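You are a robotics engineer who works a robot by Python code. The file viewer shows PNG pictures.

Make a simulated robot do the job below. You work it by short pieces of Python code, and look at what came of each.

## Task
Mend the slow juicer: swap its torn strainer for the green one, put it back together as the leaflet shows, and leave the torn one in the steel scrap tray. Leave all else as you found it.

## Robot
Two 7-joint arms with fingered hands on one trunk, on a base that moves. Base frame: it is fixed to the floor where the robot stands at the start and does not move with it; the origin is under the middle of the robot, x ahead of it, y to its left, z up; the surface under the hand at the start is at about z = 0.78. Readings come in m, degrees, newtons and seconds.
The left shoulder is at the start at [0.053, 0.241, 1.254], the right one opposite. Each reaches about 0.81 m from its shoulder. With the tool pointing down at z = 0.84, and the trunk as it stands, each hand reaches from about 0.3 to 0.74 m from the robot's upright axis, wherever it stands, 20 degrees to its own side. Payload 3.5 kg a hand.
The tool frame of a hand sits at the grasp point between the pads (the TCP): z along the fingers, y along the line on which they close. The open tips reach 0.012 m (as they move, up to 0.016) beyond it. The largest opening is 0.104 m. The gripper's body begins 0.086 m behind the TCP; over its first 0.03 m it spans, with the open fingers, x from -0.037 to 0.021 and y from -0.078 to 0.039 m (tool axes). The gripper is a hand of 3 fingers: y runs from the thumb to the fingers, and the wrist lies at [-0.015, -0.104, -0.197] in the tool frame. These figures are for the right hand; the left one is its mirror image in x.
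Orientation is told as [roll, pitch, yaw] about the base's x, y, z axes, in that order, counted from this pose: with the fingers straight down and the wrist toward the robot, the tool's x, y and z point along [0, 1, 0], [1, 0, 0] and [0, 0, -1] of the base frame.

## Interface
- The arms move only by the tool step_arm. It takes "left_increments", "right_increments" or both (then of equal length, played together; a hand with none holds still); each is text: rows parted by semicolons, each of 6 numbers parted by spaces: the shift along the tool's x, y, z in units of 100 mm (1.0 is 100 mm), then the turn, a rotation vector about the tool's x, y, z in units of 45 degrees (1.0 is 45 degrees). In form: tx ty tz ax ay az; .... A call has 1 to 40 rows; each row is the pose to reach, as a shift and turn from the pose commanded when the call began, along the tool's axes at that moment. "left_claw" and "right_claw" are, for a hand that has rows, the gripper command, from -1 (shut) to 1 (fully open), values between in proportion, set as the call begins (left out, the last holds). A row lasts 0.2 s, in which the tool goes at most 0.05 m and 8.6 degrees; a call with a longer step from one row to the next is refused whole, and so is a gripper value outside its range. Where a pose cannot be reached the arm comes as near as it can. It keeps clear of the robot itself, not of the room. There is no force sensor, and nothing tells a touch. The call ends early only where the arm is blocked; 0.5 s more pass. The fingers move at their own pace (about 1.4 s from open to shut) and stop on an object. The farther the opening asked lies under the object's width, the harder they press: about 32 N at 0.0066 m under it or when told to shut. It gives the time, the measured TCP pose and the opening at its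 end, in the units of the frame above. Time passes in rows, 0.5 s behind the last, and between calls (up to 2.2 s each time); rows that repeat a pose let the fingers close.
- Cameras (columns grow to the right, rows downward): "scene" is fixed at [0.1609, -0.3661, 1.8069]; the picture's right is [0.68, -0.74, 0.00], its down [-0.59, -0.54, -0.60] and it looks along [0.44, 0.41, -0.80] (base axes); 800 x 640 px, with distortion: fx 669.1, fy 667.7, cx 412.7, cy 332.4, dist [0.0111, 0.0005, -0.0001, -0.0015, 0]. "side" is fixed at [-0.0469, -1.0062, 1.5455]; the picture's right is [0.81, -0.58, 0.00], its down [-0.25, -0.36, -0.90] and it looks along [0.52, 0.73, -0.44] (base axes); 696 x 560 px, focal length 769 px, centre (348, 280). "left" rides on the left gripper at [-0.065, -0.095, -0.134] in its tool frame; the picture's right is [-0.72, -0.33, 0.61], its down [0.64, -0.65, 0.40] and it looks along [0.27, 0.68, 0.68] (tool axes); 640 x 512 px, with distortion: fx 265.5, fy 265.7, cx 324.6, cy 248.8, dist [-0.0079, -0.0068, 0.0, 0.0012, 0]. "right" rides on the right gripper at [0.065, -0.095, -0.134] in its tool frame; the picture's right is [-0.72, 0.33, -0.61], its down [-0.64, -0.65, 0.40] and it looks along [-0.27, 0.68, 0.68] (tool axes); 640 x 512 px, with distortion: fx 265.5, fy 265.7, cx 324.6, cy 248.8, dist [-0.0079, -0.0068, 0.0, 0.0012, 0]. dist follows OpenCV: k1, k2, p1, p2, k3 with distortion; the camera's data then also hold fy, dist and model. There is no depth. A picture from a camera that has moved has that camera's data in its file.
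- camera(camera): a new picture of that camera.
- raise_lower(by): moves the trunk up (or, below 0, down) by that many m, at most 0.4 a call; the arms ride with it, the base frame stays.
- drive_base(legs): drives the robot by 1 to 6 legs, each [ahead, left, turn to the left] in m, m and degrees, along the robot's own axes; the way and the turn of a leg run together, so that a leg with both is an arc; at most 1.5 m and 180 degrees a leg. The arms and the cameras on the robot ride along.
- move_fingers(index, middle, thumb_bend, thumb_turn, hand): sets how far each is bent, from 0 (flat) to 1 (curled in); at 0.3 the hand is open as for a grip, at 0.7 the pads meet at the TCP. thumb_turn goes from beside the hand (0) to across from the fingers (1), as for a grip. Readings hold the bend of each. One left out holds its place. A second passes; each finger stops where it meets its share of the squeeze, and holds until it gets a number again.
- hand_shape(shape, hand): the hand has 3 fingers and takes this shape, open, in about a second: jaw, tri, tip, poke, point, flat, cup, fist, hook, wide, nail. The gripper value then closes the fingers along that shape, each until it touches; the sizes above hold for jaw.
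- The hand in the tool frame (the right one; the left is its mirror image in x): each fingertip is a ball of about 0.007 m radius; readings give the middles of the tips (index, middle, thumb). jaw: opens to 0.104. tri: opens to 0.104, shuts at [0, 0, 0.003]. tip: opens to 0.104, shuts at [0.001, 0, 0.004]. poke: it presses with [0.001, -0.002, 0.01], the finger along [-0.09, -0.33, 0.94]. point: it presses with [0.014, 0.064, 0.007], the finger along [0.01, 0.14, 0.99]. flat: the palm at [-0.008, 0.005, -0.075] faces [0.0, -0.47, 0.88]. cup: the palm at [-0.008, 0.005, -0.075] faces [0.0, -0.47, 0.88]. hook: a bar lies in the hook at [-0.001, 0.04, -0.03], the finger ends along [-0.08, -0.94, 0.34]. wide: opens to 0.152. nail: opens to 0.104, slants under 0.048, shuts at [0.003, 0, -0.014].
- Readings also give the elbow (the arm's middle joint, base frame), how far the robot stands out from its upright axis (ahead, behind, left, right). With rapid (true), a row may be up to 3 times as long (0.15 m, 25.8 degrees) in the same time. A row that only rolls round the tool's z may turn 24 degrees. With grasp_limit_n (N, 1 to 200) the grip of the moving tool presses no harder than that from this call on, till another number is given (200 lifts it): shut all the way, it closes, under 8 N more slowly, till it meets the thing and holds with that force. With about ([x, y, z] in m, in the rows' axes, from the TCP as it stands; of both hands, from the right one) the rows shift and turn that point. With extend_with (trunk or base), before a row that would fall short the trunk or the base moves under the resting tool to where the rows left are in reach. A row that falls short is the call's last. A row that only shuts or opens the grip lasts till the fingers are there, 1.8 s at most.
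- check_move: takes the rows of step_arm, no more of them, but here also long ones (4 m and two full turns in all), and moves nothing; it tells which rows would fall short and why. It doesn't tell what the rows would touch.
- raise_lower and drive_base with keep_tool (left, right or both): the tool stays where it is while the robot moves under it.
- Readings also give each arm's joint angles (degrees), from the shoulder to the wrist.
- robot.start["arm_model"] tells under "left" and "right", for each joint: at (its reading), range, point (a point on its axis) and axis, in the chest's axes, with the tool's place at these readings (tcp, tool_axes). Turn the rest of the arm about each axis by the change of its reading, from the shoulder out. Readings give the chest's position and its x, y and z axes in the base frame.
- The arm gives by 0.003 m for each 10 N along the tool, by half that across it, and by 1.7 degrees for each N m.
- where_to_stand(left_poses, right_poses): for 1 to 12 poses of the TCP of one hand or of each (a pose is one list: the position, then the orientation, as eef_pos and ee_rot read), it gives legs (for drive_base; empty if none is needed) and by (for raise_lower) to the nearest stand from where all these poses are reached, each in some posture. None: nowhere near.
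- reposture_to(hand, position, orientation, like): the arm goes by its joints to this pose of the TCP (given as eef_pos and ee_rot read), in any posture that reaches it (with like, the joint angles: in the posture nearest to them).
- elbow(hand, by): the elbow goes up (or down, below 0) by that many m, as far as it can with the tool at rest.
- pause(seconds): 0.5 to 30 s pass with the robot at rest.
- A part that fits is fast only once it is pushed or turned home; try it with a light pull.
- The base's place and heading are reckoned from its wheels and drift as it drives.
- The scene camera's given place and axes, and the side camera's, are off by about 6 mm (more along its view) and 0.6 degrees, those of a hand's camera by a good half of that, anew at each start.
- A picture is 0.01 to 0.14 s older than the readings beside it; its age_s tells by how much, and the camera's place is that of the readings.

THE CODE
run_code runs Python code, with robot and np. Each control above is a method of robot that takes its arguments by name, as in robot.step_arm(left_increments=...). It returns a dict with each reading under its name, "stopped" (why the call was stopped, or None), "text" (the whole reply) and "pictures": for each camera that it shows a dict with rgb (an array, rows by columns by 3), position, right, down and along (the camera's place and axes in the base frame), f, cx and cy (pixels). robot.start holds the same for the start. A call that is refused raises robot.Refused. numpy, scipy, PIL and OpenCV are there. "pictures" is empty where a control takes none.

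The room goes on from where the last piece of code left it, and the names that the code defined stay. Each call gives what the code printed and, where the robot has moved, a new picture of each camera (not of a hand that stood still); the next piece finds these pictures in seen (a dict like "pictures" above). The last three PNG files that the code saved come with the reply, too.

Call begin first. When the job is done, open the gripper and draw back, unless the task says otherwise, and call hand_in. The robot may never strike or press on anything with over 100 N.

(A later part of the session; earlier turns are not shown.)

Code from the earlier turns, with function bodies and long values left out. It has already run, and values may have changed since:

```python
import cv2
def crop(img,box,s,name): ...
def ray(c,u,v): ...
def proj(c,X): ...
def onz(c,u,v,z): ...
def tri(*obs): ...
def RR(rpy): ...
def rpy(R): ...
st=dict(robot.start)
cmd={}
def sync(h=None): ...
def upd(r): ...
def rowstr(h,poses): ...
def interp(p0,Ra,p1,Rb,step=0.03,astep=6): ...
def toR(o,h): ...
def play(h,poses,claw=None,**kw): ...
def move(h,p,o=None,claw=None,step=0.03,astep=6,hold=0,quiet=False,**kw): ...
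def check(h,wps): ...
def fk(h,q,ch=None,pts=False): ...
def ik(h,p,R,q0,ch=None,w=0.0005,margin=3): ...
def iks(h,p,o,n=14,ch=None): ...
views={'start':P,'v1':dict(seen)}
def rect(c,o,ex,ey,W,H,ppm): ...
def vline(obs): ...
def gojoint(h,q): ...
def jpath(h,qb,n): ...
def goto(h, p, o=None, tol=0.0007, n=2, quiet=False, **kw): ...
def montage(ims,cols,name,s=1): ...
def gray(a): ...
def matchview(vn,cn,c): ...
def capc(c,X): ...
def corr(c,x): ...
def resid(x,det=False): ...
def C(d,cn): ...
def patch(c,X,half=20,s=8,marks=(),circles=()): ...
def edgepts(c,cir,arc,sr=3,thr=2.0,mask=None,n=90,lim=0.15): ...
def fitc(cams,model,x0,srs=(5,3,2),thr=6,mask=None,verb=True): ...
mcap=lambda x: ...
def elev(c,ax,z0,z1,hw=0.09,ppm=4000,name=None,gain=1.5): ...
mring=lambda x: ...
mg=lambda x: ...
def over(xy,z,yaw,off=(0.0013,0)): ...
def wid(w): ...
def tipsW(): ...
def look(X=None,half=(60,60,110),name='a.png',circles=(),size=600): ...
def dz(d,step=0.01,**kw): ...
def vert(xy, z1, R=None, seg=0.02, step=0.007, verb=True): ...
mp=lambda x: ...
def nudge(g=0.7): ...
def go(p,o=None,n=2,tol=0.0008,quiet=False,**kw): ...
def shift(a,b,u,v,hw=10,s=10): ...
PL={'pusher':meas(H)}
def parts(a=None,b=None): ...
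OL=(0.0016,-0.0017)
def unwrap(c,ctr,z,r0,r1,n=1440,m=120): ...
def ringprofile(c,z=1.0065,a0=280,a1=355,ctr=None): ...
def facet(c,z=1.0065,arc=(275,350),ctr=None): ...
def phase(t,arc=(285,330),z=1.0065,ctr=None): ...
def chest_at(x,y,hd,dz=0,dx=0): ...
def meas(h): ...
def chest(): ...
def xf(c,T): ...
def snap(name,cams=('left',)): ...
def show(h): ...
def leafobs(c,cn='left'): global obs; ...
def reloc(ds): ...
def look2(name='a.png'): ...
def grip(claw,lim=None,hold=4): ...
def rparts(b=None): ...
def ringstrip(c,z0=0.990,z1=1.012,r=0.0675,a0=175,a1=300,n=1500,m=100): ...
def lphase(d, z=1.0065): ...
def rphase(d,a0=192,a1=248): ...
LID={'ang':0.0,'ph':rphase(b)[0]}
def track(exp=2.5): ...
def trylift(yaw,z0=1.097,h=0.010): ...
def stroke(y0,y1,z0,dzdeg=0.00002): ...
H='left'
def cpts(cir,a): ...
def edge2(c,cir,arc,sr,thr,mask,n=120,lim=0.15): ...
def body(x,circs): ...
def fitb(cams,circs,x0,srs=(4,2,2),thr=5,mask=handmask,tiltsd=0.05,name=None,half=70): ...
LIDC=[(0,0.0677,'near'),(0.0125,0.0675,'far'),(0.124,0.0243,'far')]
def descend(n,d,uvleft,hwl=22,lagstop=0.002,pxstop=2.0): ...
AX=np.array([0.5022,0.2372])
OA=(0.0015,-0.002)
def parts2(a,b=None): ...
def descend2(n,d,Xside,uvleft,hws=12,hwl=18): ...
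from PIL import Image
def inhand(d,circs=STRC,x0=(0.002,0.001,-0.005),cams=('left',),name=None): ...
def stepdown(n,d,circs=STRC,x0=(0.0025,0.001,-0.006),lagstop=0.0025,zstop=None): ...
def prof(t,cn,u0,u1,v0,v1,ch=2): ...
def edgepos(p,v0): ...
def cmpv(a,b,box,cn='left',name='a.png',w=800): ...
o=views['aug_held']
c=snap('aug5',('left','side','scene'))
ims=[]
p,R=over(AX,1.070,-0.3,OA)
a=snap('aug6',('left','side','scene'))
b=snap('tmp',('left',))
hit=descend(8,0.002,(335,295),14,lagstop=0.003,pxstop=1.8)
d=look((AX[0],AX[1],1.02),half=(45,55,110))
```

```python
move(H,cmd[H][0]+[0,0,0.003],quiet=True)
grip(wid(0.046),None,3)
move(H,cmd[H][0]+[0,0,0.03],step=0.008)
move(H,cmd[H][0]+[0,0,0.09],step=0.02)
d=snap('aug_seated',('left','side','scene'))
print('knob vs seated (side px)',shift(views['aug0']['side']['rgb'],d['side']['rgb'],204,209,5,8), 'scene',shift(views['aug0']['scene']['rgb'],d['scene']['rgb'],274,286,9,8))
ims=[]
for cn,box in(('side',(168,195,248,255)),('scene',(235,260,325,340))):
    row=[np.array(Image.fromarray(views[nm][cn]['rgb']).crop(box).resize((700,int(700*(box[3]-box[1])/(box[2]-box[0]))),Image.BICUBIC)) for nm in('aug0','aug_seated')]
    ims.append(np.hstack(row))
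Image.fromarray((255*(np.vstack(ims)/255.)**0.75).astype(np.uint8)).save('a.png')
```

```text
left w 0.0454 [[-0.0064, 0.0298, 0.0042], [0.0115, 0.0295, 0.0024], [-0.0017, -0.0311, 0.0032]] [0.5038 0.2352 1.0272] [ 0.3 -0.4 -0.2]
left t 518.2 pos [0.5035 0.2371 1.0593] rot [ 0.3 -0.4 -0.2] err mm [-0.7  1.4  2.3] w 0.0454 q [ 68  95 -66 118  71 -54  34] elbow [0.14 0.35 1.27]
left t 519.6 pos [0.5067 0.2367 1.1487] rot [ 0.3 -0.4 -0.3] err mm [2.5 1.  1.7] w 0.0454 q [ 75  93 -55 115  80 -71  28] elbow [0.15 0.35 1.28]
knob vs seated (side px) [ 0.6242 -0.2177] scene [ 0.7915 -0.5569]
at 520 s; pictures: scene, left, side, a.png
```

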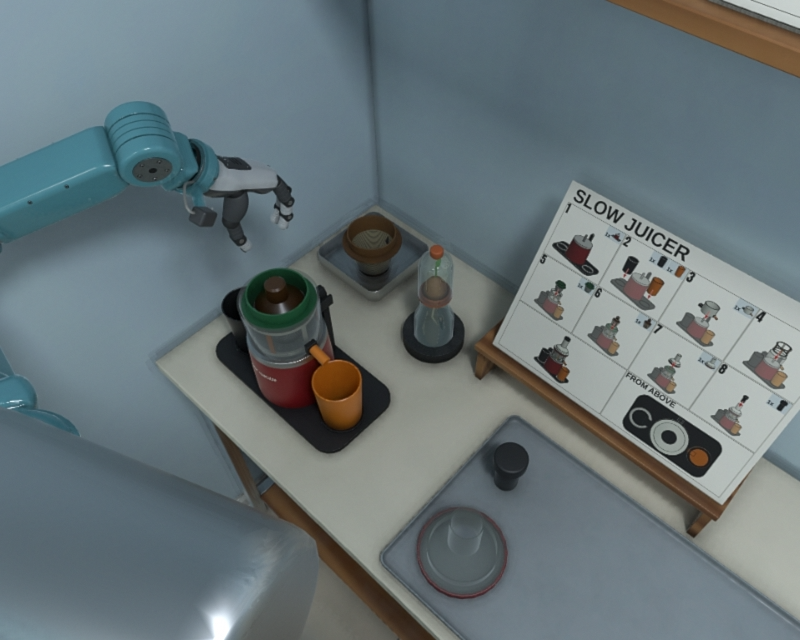

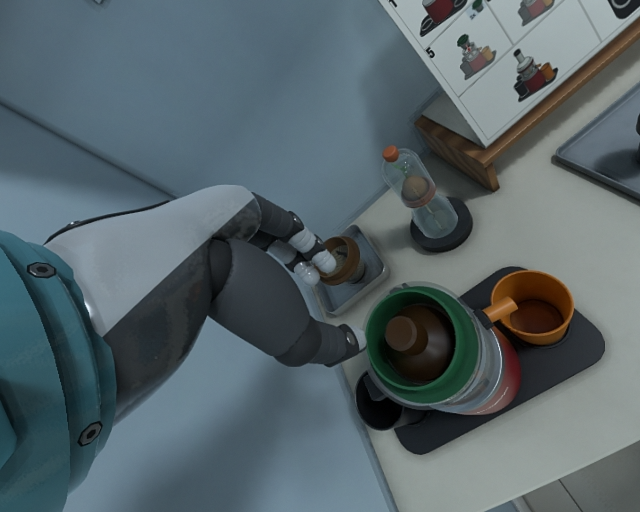

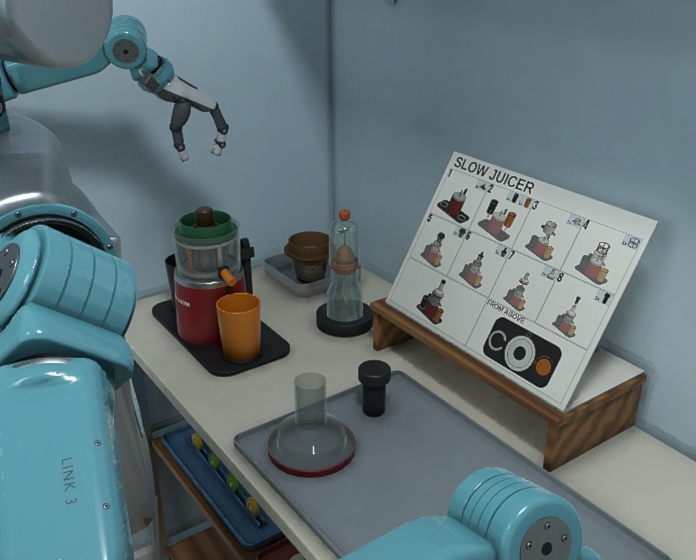

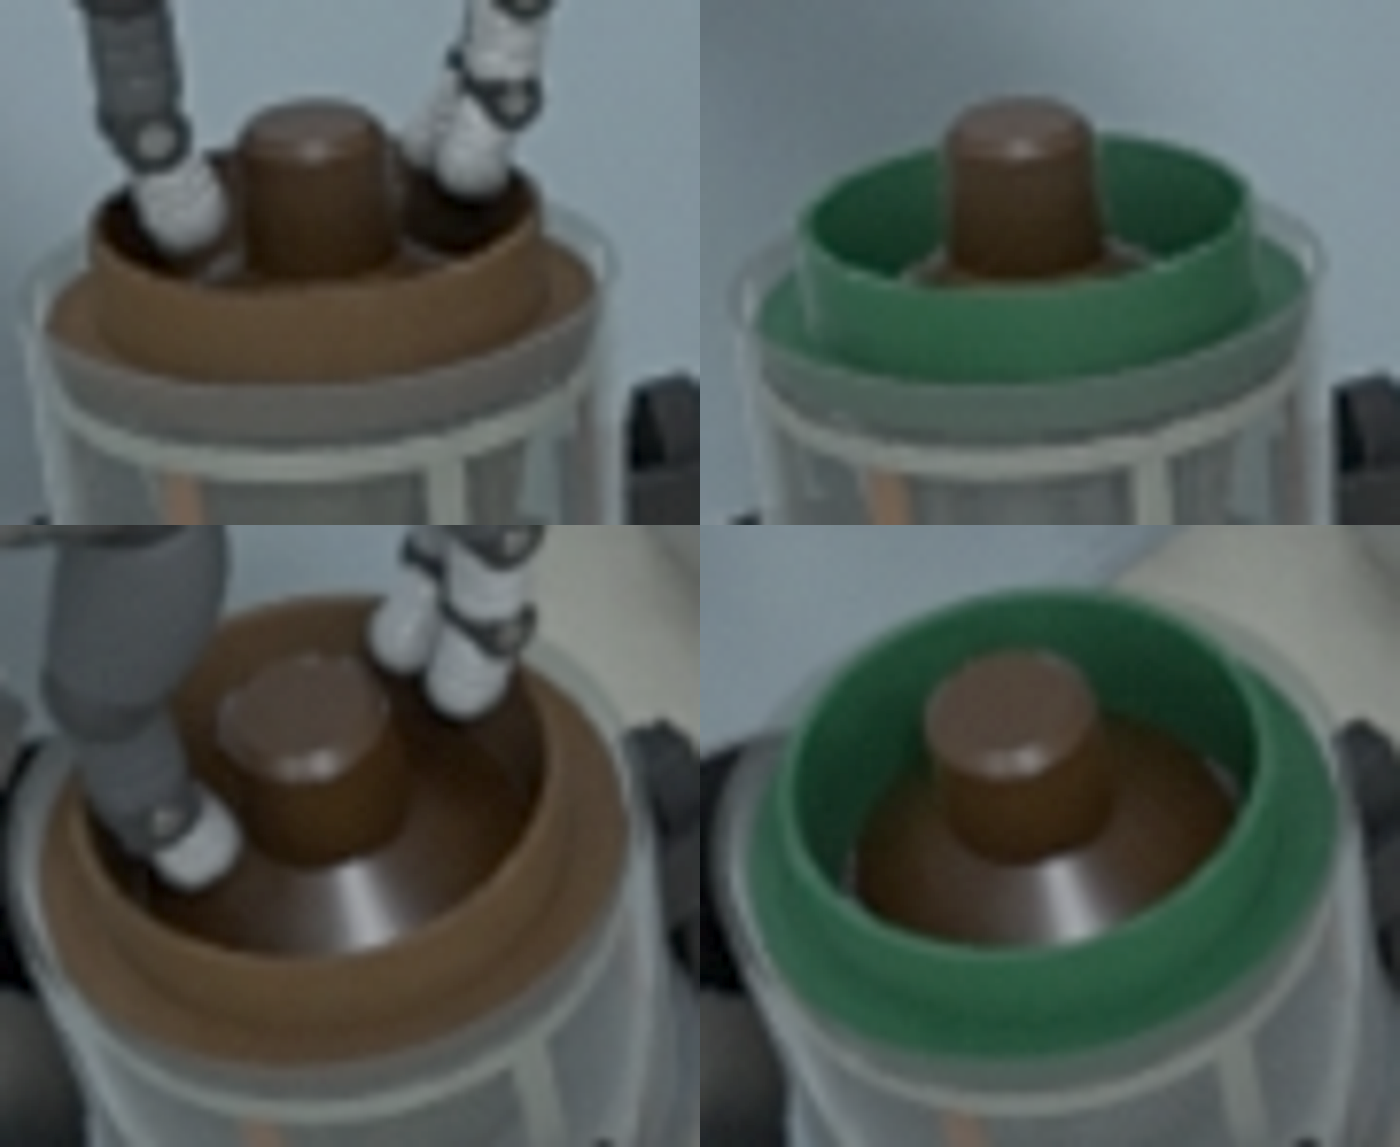

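```python
move('left',(0.48,-0.02,1.13),(0,0,-15),claw=wid(0.068))
pl,Rl=PL['lid']; LG=(pl+Rl@np.array([OL[0],OL[1],0]))[:2]; print(LG)
p,R=over(LG,1.02,-20,OL); go(p,R)
p,R=over(LG,0.94,-20,OL); go(p,R,step=0.02)
d=snap('lid1',('left','side','scene'))
zt=0.8866+0.0195
look((LG[0],LG[1],0.86),half=(65,75,110),circles=[(LG[0],LG[1],zt,0.024),(LG[0],LG[1],0.785,0.066)])
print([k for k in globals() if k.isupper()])
```

```text
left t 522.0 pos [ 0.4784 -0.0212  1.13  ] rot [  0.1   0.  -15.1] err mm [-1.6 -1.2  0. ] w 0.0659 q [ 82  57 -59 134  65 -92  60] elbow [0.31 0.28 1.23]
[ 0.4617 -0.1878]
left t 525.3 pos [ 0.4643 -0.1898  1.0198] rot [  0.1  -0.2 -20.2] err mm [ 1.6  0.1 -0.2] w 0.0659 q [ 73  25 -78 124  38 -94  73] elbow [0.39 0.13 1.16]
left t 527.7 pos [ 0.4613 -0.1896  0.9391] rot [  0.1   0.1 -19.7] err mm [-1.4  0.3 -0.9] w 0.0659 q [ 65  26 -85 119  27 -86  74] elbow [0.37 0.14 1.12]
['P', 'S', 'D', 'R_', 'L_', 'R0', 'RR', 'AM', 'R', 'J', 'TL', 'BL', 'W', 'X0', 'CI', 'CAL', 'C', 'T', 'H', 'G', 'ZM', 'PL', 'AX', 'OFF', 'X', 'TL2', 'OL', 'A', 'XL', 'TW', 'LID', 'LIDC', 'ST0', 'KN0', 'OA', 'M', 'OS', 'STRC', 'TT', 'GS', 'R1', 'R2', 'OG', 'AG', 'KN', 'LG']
at 528 s; pictures: scene, left, side, a.png
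```

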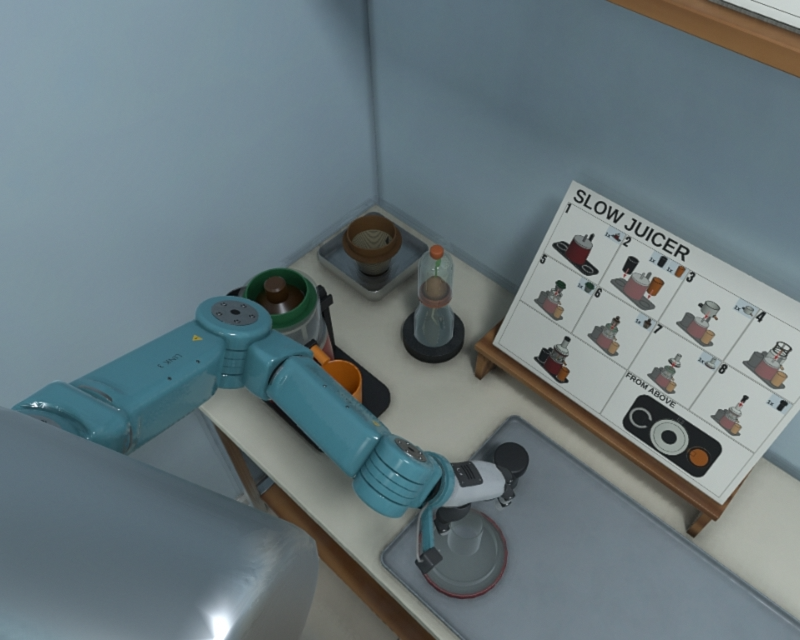

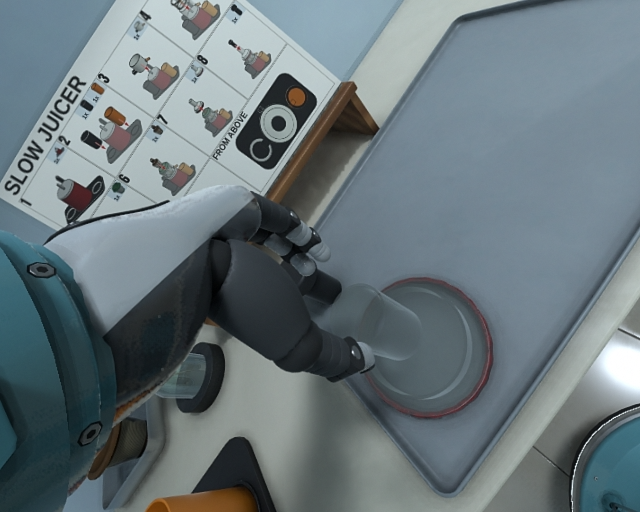

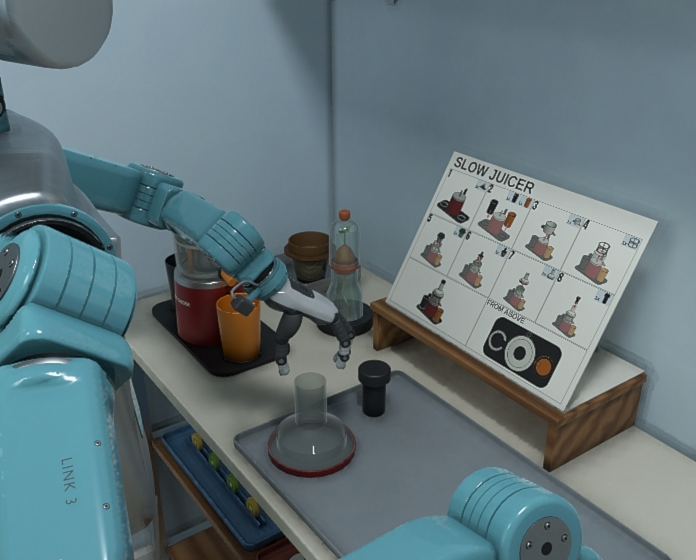

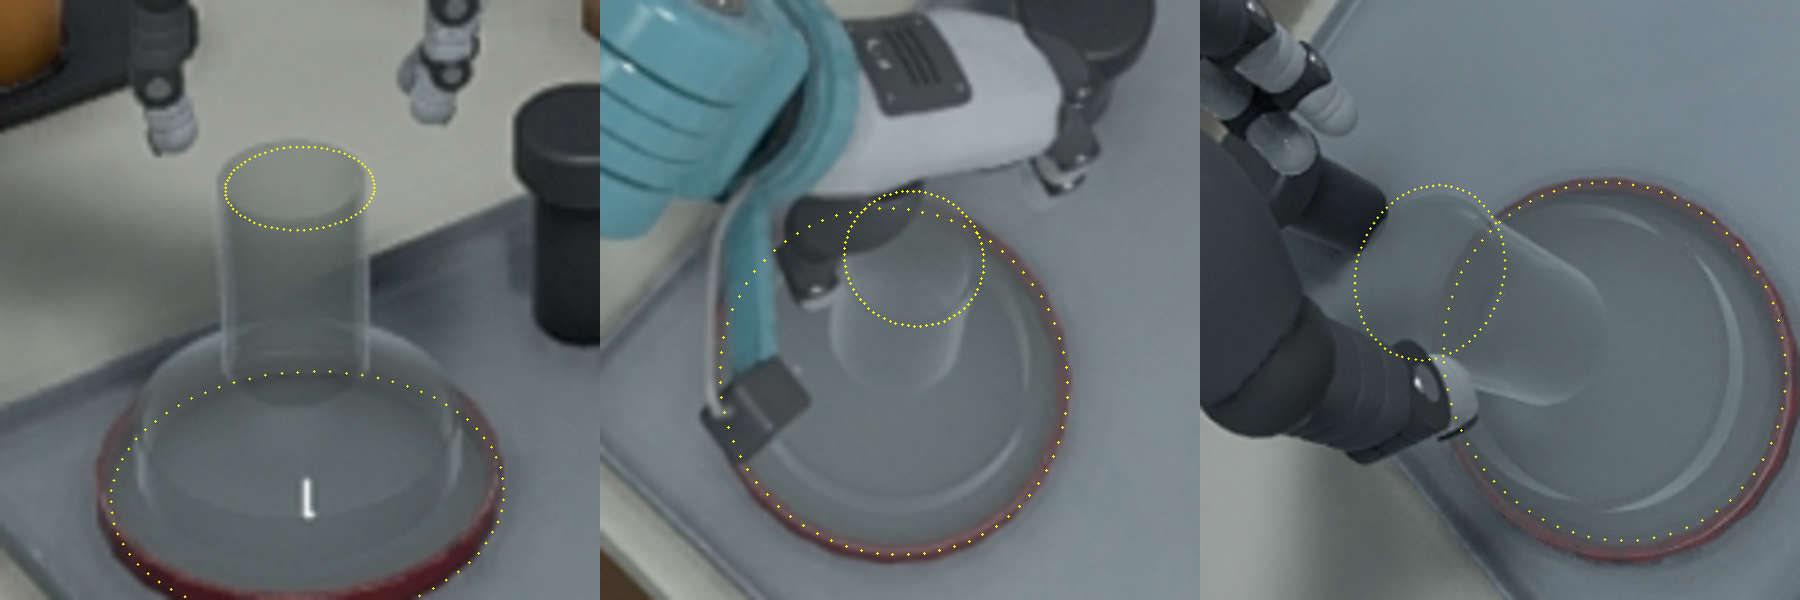

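```python
r=robot.elbow(hand='left',by=0.05); upd(r); show('left'); print(r['text'][:300])
print(LID,LIDC)
print([ (j['range']) for j in robot.start['arm_model']['left']['joints']] if 'joints' in robot.start['arm_model']['left'] else robot.start['arm_model']['left'].keys())
d=snap('lid1',('left','side','scene'))
```

```text
left t 528.5 pos [ 0.4614 -0.1897  0.9389] rot [  0.2   0.  -19.7] err mm [-1.3  0.2 -1.1] w 0.0659 q [ 77  26 -97 119  32 -80  84] elbow [0.39 0.14 1.17]
t: 528.5
left_eef_pos: [0.4611, -0.1904, 0.9389]
left_ee_rot: [0.2, 0.0, -19.6]
left_width: 0.0659
left_shape: jaw
left_bend: [0.44, 0.44, 0.45, 0.99]
left_fingertips: [[-0.0063, 0.0397, 0.0039], [0.0117, 0.0406, 0.0024], [0.0, -0.0425, 0.0024]]
left_joint angles: [76.7, 25.9, -96.9, 119.1, 31.5, -8
{'ang': np.float64(202.11197337577374), 'ph': np.float64(12.807233054022776)} [(0, 0.0677, 'near'), (0.0125, 0.0675, 'far'), (0.124, 0.0243, 'far')]
dict_keys(['at', 'range', 'point', 'axis', 'slides', 'tcp', 'tool_axes'])
at 528 s; pictures: scene, side
```

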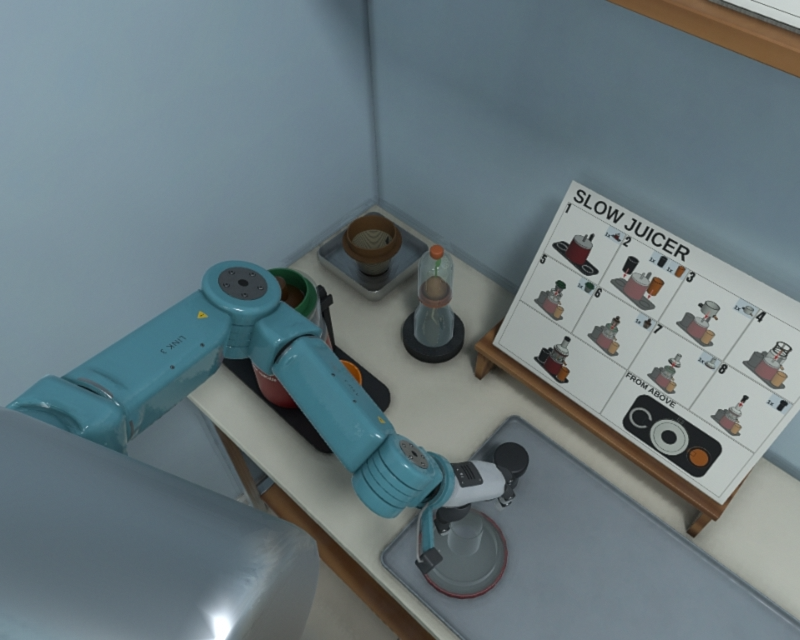

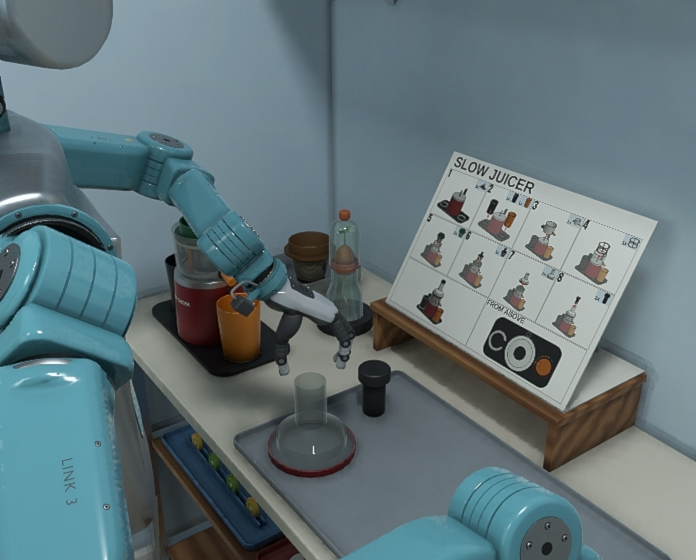

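```python
print(robot.start['arm_model']['left']['range'])
x=fitb([C(d,c) for c in('left','side','scene')],LIDC,[LG[0]-0.001,LG[1],0.7845],name='a.png',half=90)
x1=fitb([C(d,c) for c in('left',)],LIDC,[LG[0]-0.001,LG[1],0.7845])
o=views['lid_down']; print(o['pose'][0],rpy(o['pose'][1]),o['tips'])
```

```text
[[-66.0, 170.0], [-23.0, 147.0], [-147.0, 147.0], [2.0, 144.0], [-164.0, 164.0], [-115.0, 115.0], [-172.0, 172.0]]
fit [ 0.4588 -0.1866  0.7839] tilt about x,y [-0.6  0.2] n 376 med 0.42
fit [ 0.4577 -0.186   0.7844] tilt about x,y [-0.1 -0.1] n 105 med 0.26
[ 0.4606 -0.1898  0.9565] [  0.       0.     -20.0222] [[-0.0062  0.0469  0.0038]
 [ 0.0102  0.0464  0.0044]
 [ 0.0001 -0.048   0.0028]]
at 528 s; pictures: a.png
```

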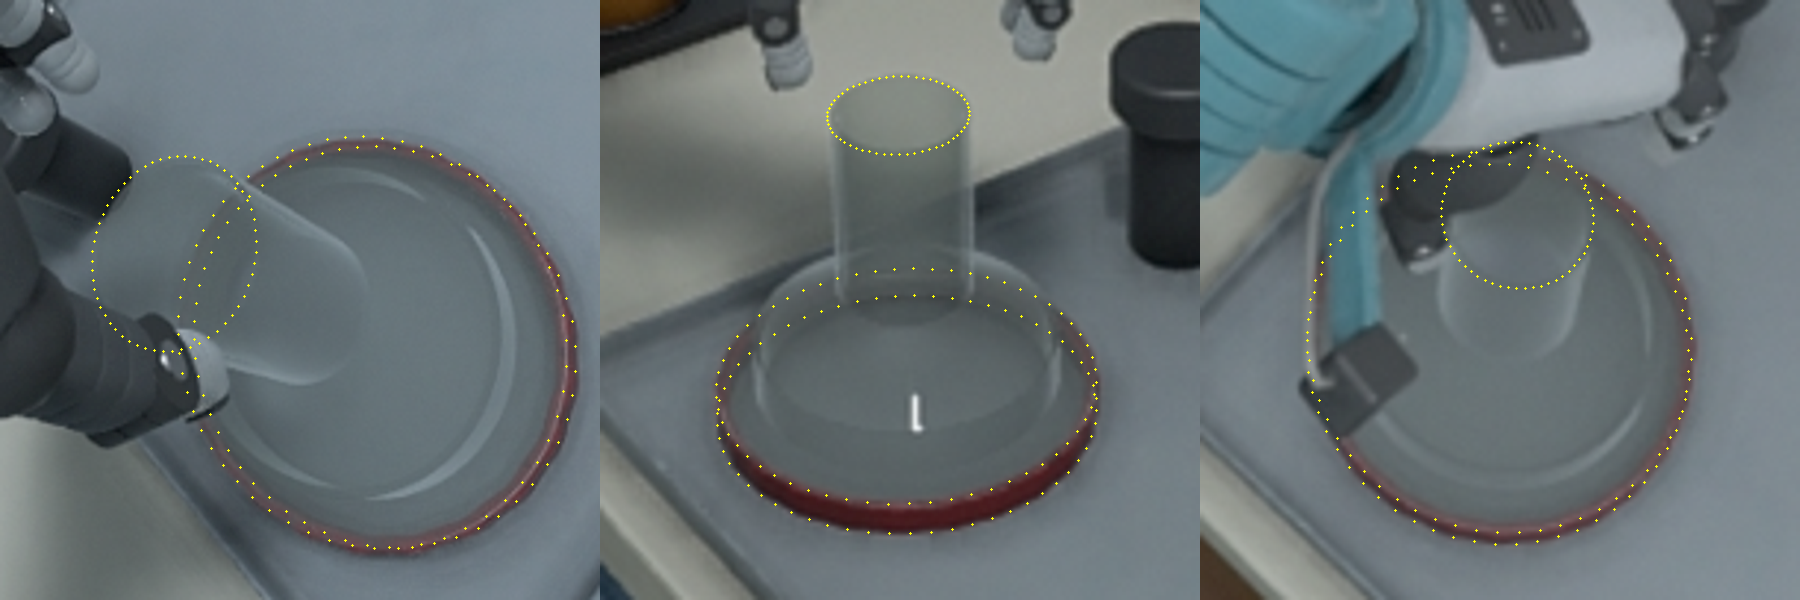

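```python
LG=np.array([0.4588,-0.1868])
p,R=over(LG,0.8868,-20,OL); go(p,R,step=0.01)
a=snap('lid2',('left','side')); inhand(a,LIDC,(0.0016,-0.0017,0.1025),cams=('left','side'))
grip(wid(0.03),18,6)
a=snap('lid3',('left','side')); inhand(a,LIDC,(0.0016,-0.0017,0.1025),cams=('left','side'))
move('left',cmd['left'][0]+[0,0,0.02],step=0.006)
move('left',cmd['left'][0]+[0,0,0.08],step=0.015)
b=snap('lid4',('left','side','scene')); inhand(b,LIDC,(0.0016,-0.0017,0.1025),cams=('left','side','scene'),name='a.png'); print(st['left_fingertips'])
```

```text
left t 530.9 pos [ 0.4593 -0.1887  0.8855] rot [  0.    0.1 -20.3] err mm [-0.5  0.2 -1.3] w 0.0659 q [  71   25 -101  114   24  -75   86] elbow [0.38 0.13 1.14]
fit [ 0.4578 -0.1857  0.7874] tilt about x,y [ 2.7 -0.5] n 209 med 0.26
  in tool mm [ 2.3 -2.3 98.1] hand rpy [  0.    0.1 -20.3]
left w 0.0391 [[-0.0067, 0.0261, 0.0036], [0.0105, 0.0264, 0.0035], [-0.0003, -0.029, 0.0032]] [ 0.4595 -0.1886  0.8858] [  0.    0.  -20.3]
fit [ 0.4584 -0.1863  0.7865] tilt about x,y [ 1.6 -0. ] n 212 med 0.27
  in tool mm [ 1.8 -1.8 99.3] hand rpy [  0.    0.  -20.3]
left t 534.5 pos [ 0.4603 -0.1902  0.9062] rot [  0.    0.  -20.3] err mm [ 0.5 -1.3 -0.6] w 0.0389 q [ 73  26 -99 116  27 -77  85] elbow [0.38 0.14 1.15]
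left t 536.1 pos [ 0.4603 -0.1902  0.9842] rot [  0.    0.  -20.3] err mm [ 0.5 -1.3 -2.6] w 0.0382 q [ 80  26 -92 123  38 -84  83] elbow [0.39 0.14 1.19]
fit [ 0.4587 -0.1887  0.8846] tilt about x,y [0.  0.7] n 308 med 0.27
  in tool mm [ 0.8 -2.  99.6] hand rpy [  0.    0.  -20.3]
[[-0.007, 0.0263, 0.0043], [0.0105, 0.0264, 0.0035], [-0.0015, -0.0301, 0.0023]]
at 536 s; pictures: scene, left, side, a.png
```

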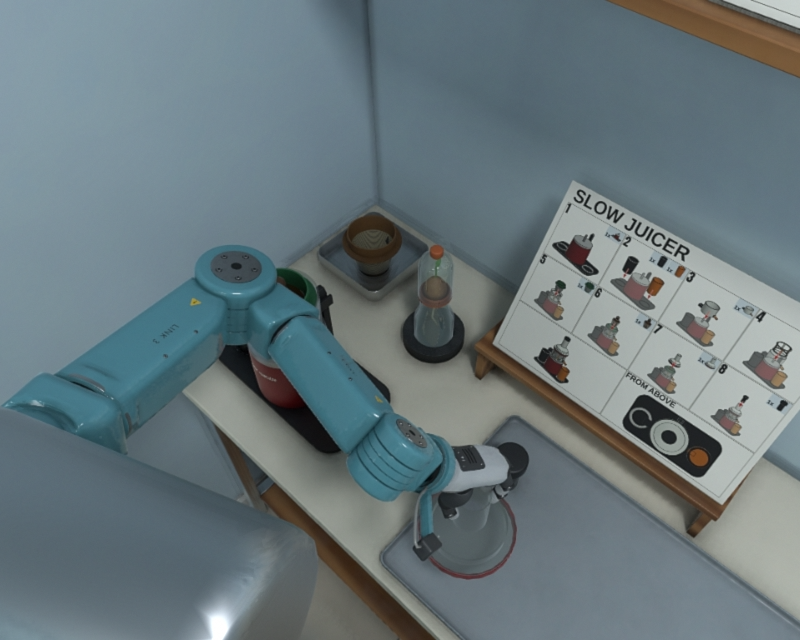

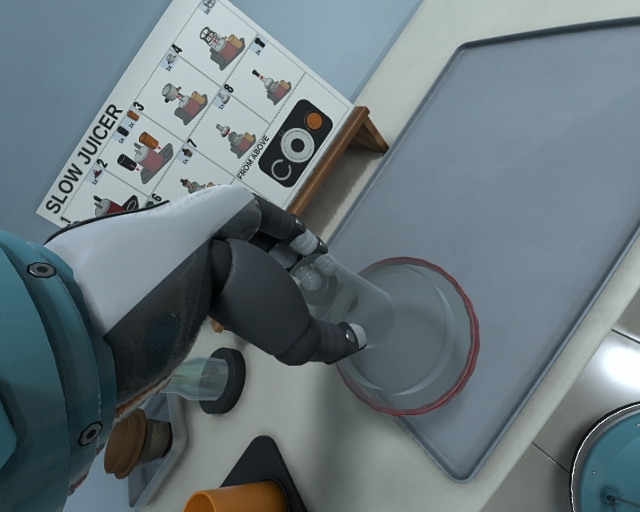

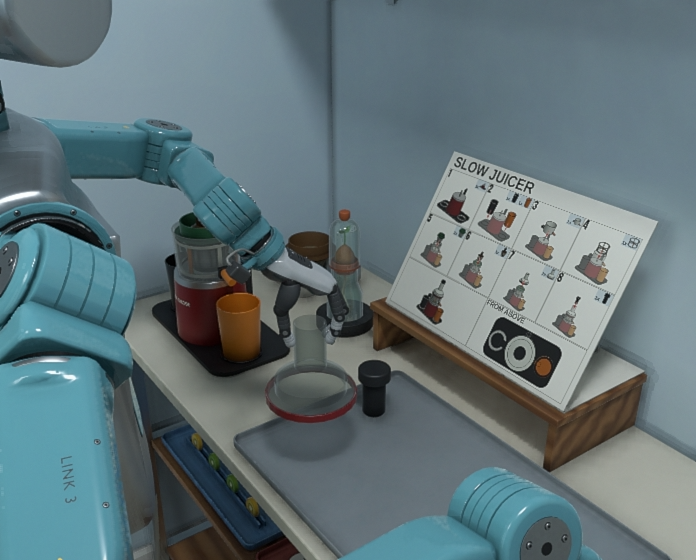

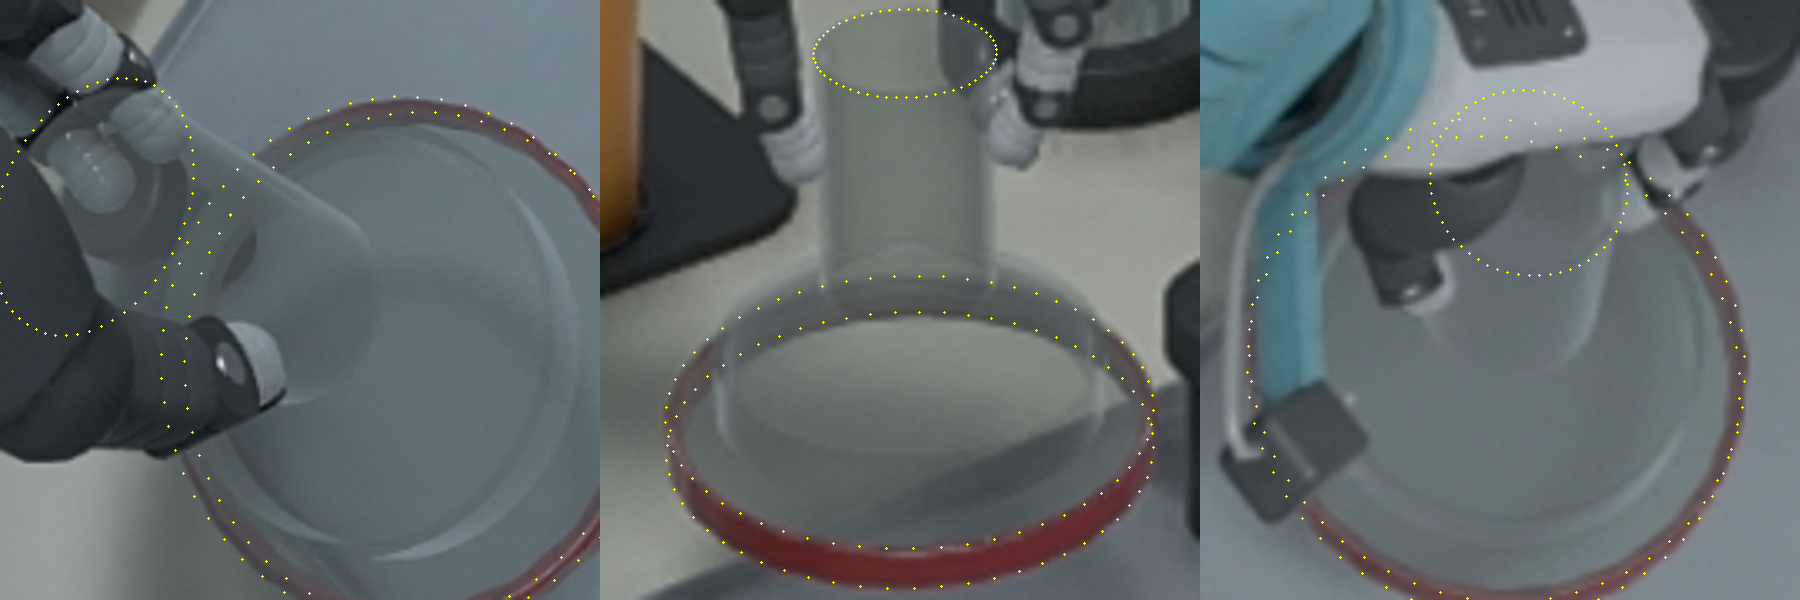

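```python
move('left',(0.465,-0.17,1.12),(0,0,-20),step=0.02)
move('left',(0.49,0.03,1.18),(0,0,-10),step=0.025)
OL2=(0.0012,-0.0018)
p,R=over(AX,1.18,5,OL2); go(p,R,step=0.025)
check('left',[over(AX,1.18,45,OL2),over(AX,1.095,45,OL2),over(AX,1.095,-30,OL2)])
```

```text
left t 537.9 pos [ 0.4649 -0.1723  1.1191] rot [  0.    0.1 -20.3] err mm [-0.1 -2.3 -0.9] w 0.0388 q [ 95  29 -78 126  60 -92  77] elbow [0.4  0.15 1.27]
left t 540.2 pos [0.491  0.0308 1.1786] rot [ -0.3  -0.1 -10.4] err mm [ 1.   0.8 -1.4] w 0.0387 q [ 97  65 -67 129  76 -88  56] elbow [0.28 0.3  1.28]
left t 543.3 pos [0.5037 0.2359 1.1799] rot [0.2 0.3 4.8] err mm [-0.4 -0.3 -0.1] w 0.0387 q [ 91  90 -63 114  79 -80  34] elbow [0.16 0.35 1.28]
left every row is in reach
left fingertips at the last pose, as now bent (base frame): [[0.521, 0.214, 1.091], [0.53, 0.229, 1.092], [0.476, 0.247, 1.092]]
at 543 s; pictures: scene, left, side
```

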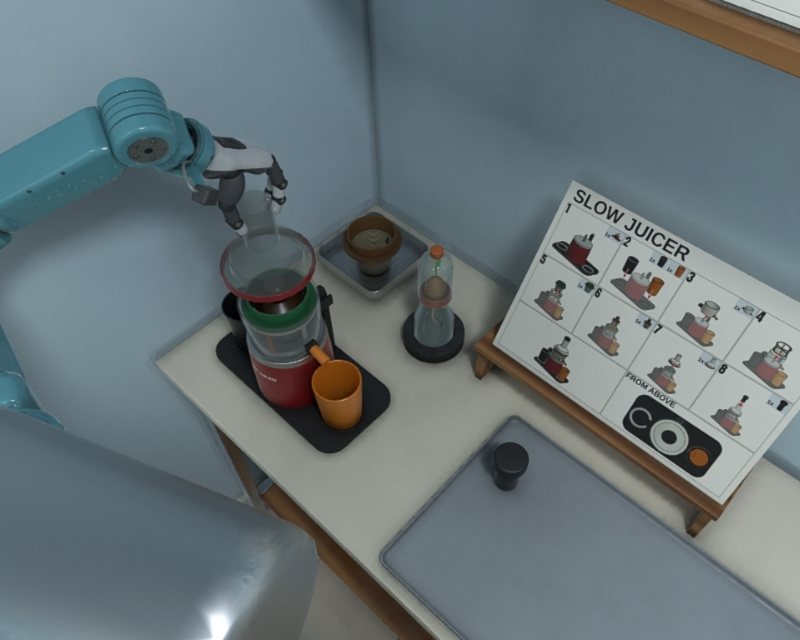

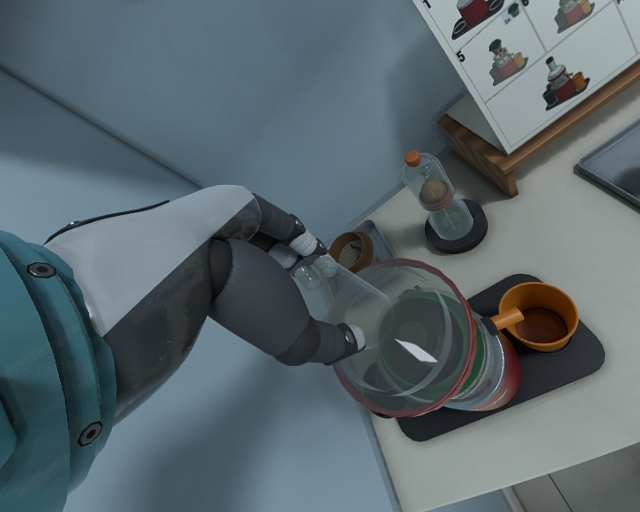

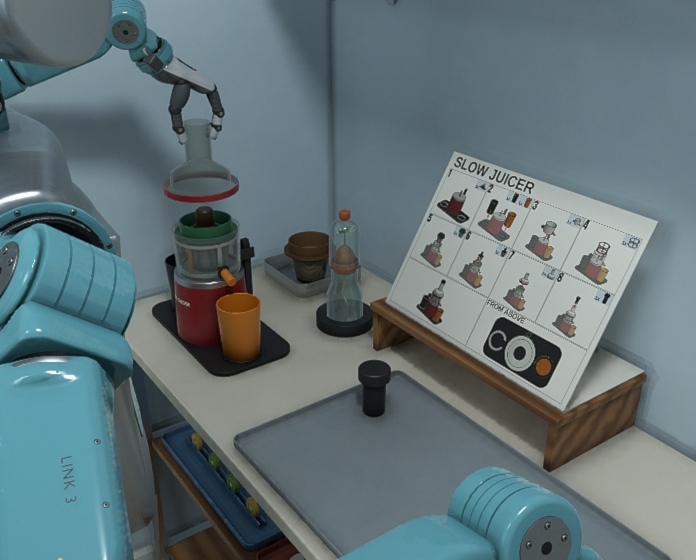

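```python
def turnto(yaw,z,off,xy=None,dstep=5,**kw):
    xy=AX if xy is None else xy
    y0=rpy(cmd[H][1])[2]; z0=cmd[H][0][2]; n=max(1,int(np.ceil(abs(yaw-y0)/dstep)))
    poses=[over(xy,z0+(z-z0)*(i+1)/n,y0+(yaw-y0)*(i+1)/n,off) for i in range(n)]
    return play(H,poses,None,**kw)
turnto(45,1.17,OL2); show(H)
p,R=over(AX,1.15,45,OL2); go(p,R,step=0.01)
b=snap('lid5',('left','side','scene')); x,o=inhand(b,LIDC,(0.0012,-0.0018,0.1005),cams=('left','side','scene'),name='a.png'); print(st['left_fingertips'])
# reference: closed lid
o=views['lid_seated']; xr=fitb([C(o,c) for c in('left','side','scene') if c in o],LIDC,[AX[0],AX[1],0.9937])
```

```text
left t 545.3 pos [0.505  0.2362 1.1717] rot [-0.2  0.  45.4] err mm [ 0.7 -1.5  1.7] w 0.0387 q [  91   80  -65  118   61 -105   78] elbow [0.21 0.34 1.27]
left t 547.2 pos [0.5033 0.2375 1.1516] rot [ 0.   0.  44.8] err mm [-1.  -0.2  1.6] w 0.0387 q [  88   81  -66  120   60 -101   80] elbow [0.21 0.34 1.27]
fit [0.5004 0.2385 1.0483] tilt about x,y [0.7 0.3] n 322 med 0.3
  in tool mm [  2.8  -1.3 103.3] hand rpy [ 0.   0.  44.8]
[[-0.006, 0.0263, 0.0045], [0.0108, 0.0255, 0.003], [0.0004, -0.0303, 0.0026]]
fit [0.5019 0.2388 0.9938] tilt about x,y [1.  0.3] n 331 med 0.26
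at 547 s; pictures: scene, left, side, a.png
```

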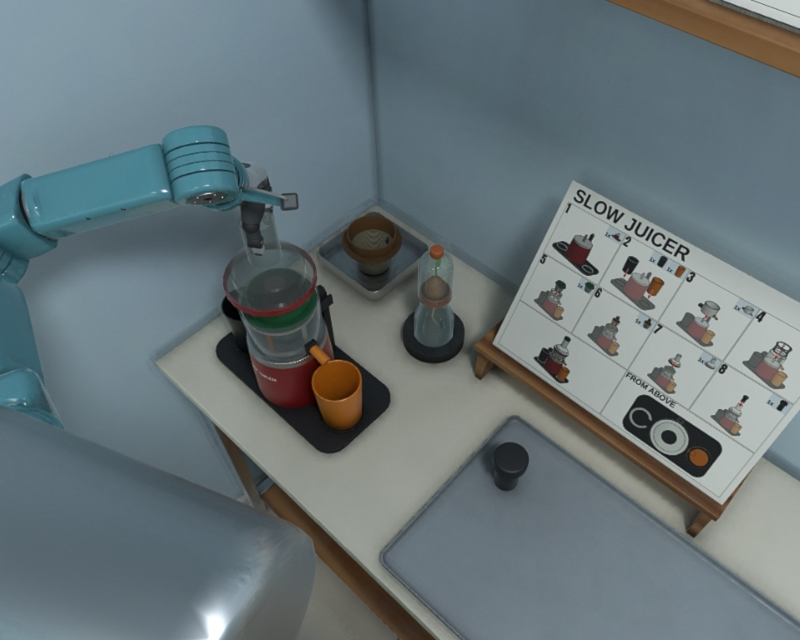

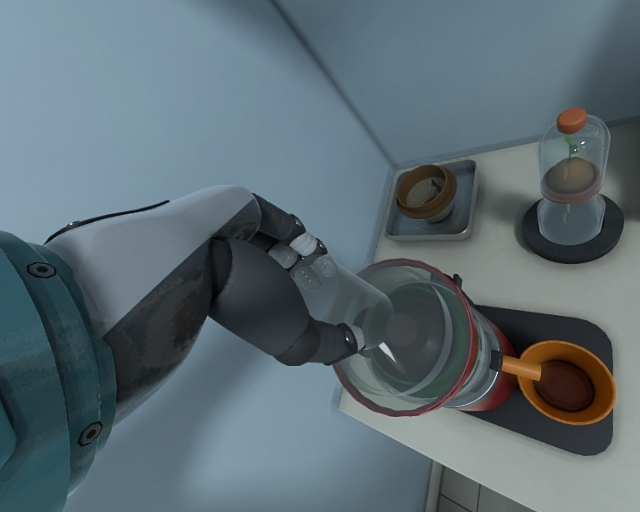

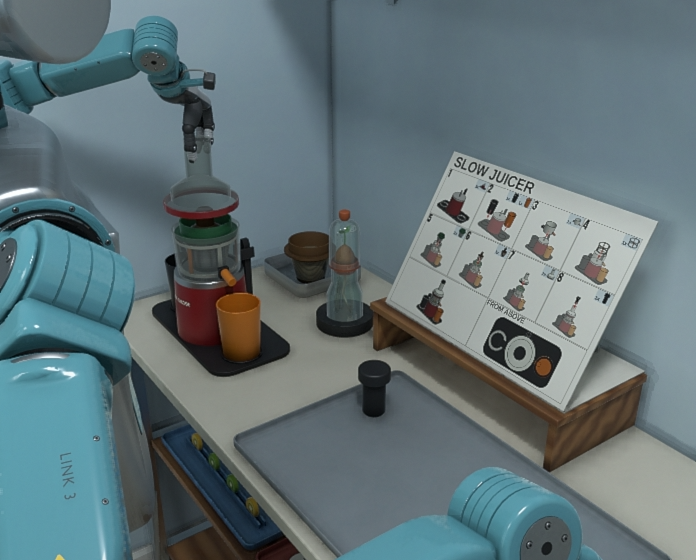

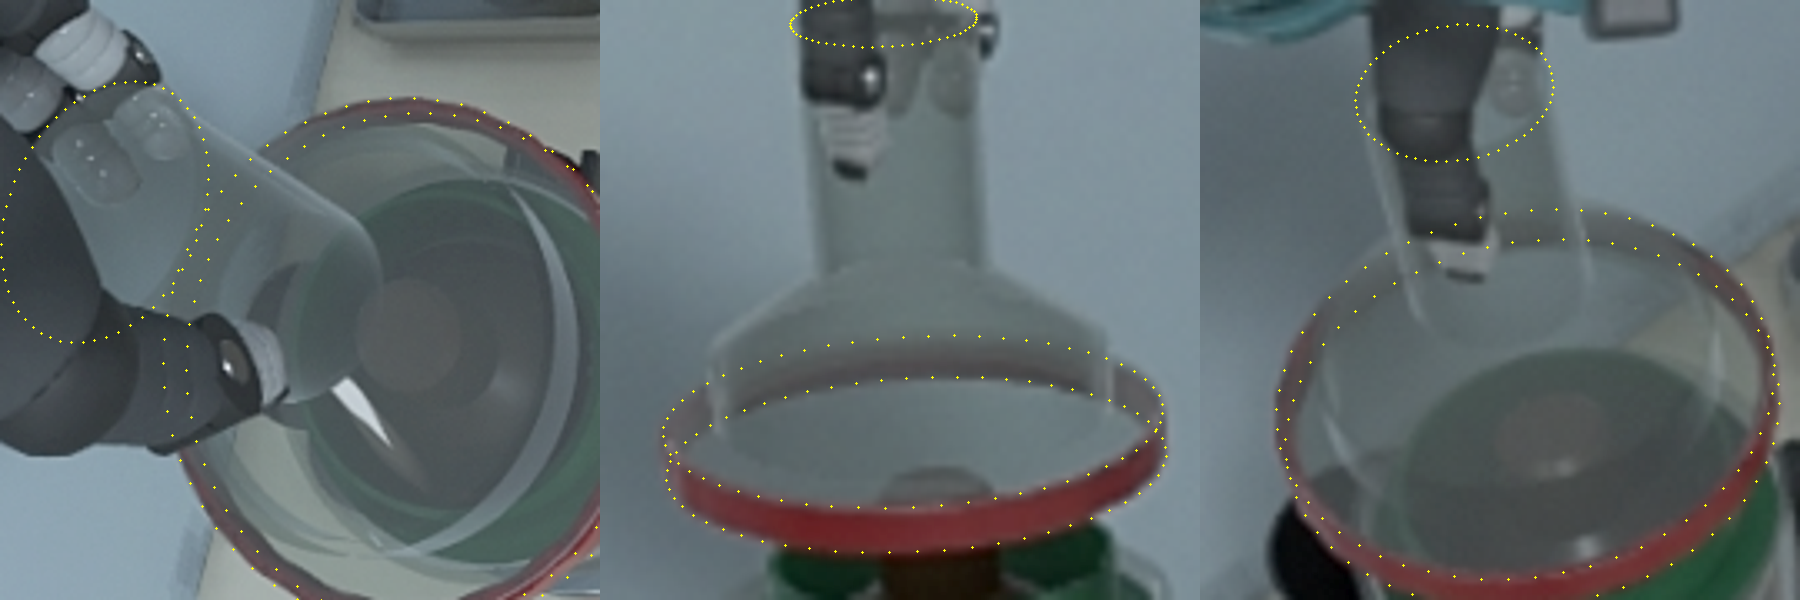

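```python
OL3=(0.002,-0.0018)
p,R=over(AX,1.128,45,OL3); go(p,R,step=0.006)
b=snap('tmp',('left','side','scene')); x,o=inhand(b,LIDC,(0.002,-0.0018,0.102),cams=('left','side','scene'))
p,R=over(AX,1.113,45,OL3); go(p,R,step=0.004,n=3)
b=snap('lid6',('left','side','scene')); x,o=inhand(b,LIDC,(0.002,-0.0018,0.102),cams=('left','side','scene'),name='a.png'); print(st['left_fingertips'])
print('phase',phase(b,(288,328),z=x[2]+0.0125,ctr=x[:2]) )
```

```text
left t 549.4 pos [0.5045 0.2361 1.1285] rot [-0.1  0.  44.8] err mm [-0.4 -1.   0.5] w 0.0387 q [ 85  82 -67 121  58 -98  82] elbow [0.2  0.34 1.26]
fit [0.5026 0.2391 1.0248] tilt about x,y [0.7 0.3] n 309 med 0.3
  in tool mm [  3.7   0.8 103.7] hand rpy [-0.1  0.  44.8]
left t 552.5 pos [0.5044 0.2366 1.1129] rot [-0.   0.1 45.2] err mm [-0.5 -0.5 -0.1] w 0.0386 q [ 83  82 -68 121  57 -97  83] elbow [0.2  0.34 1.26]
fit [0.5006 0.239  1.0112] tilt about x,y [0.6 1.2] n 332 med 0.51
  in tool mm [  4.4  -0.8 101.7] hand rpy [-0.   0.1 45.2]
[[-0.006, 0.0263, 0.0045], [0.0108, 0.0255, 0.003], [0.0019, -0.0298, 0.0027]]
phase (7.4, 0.7)
at 552 s; pictures: scene, left, side, a.png
```

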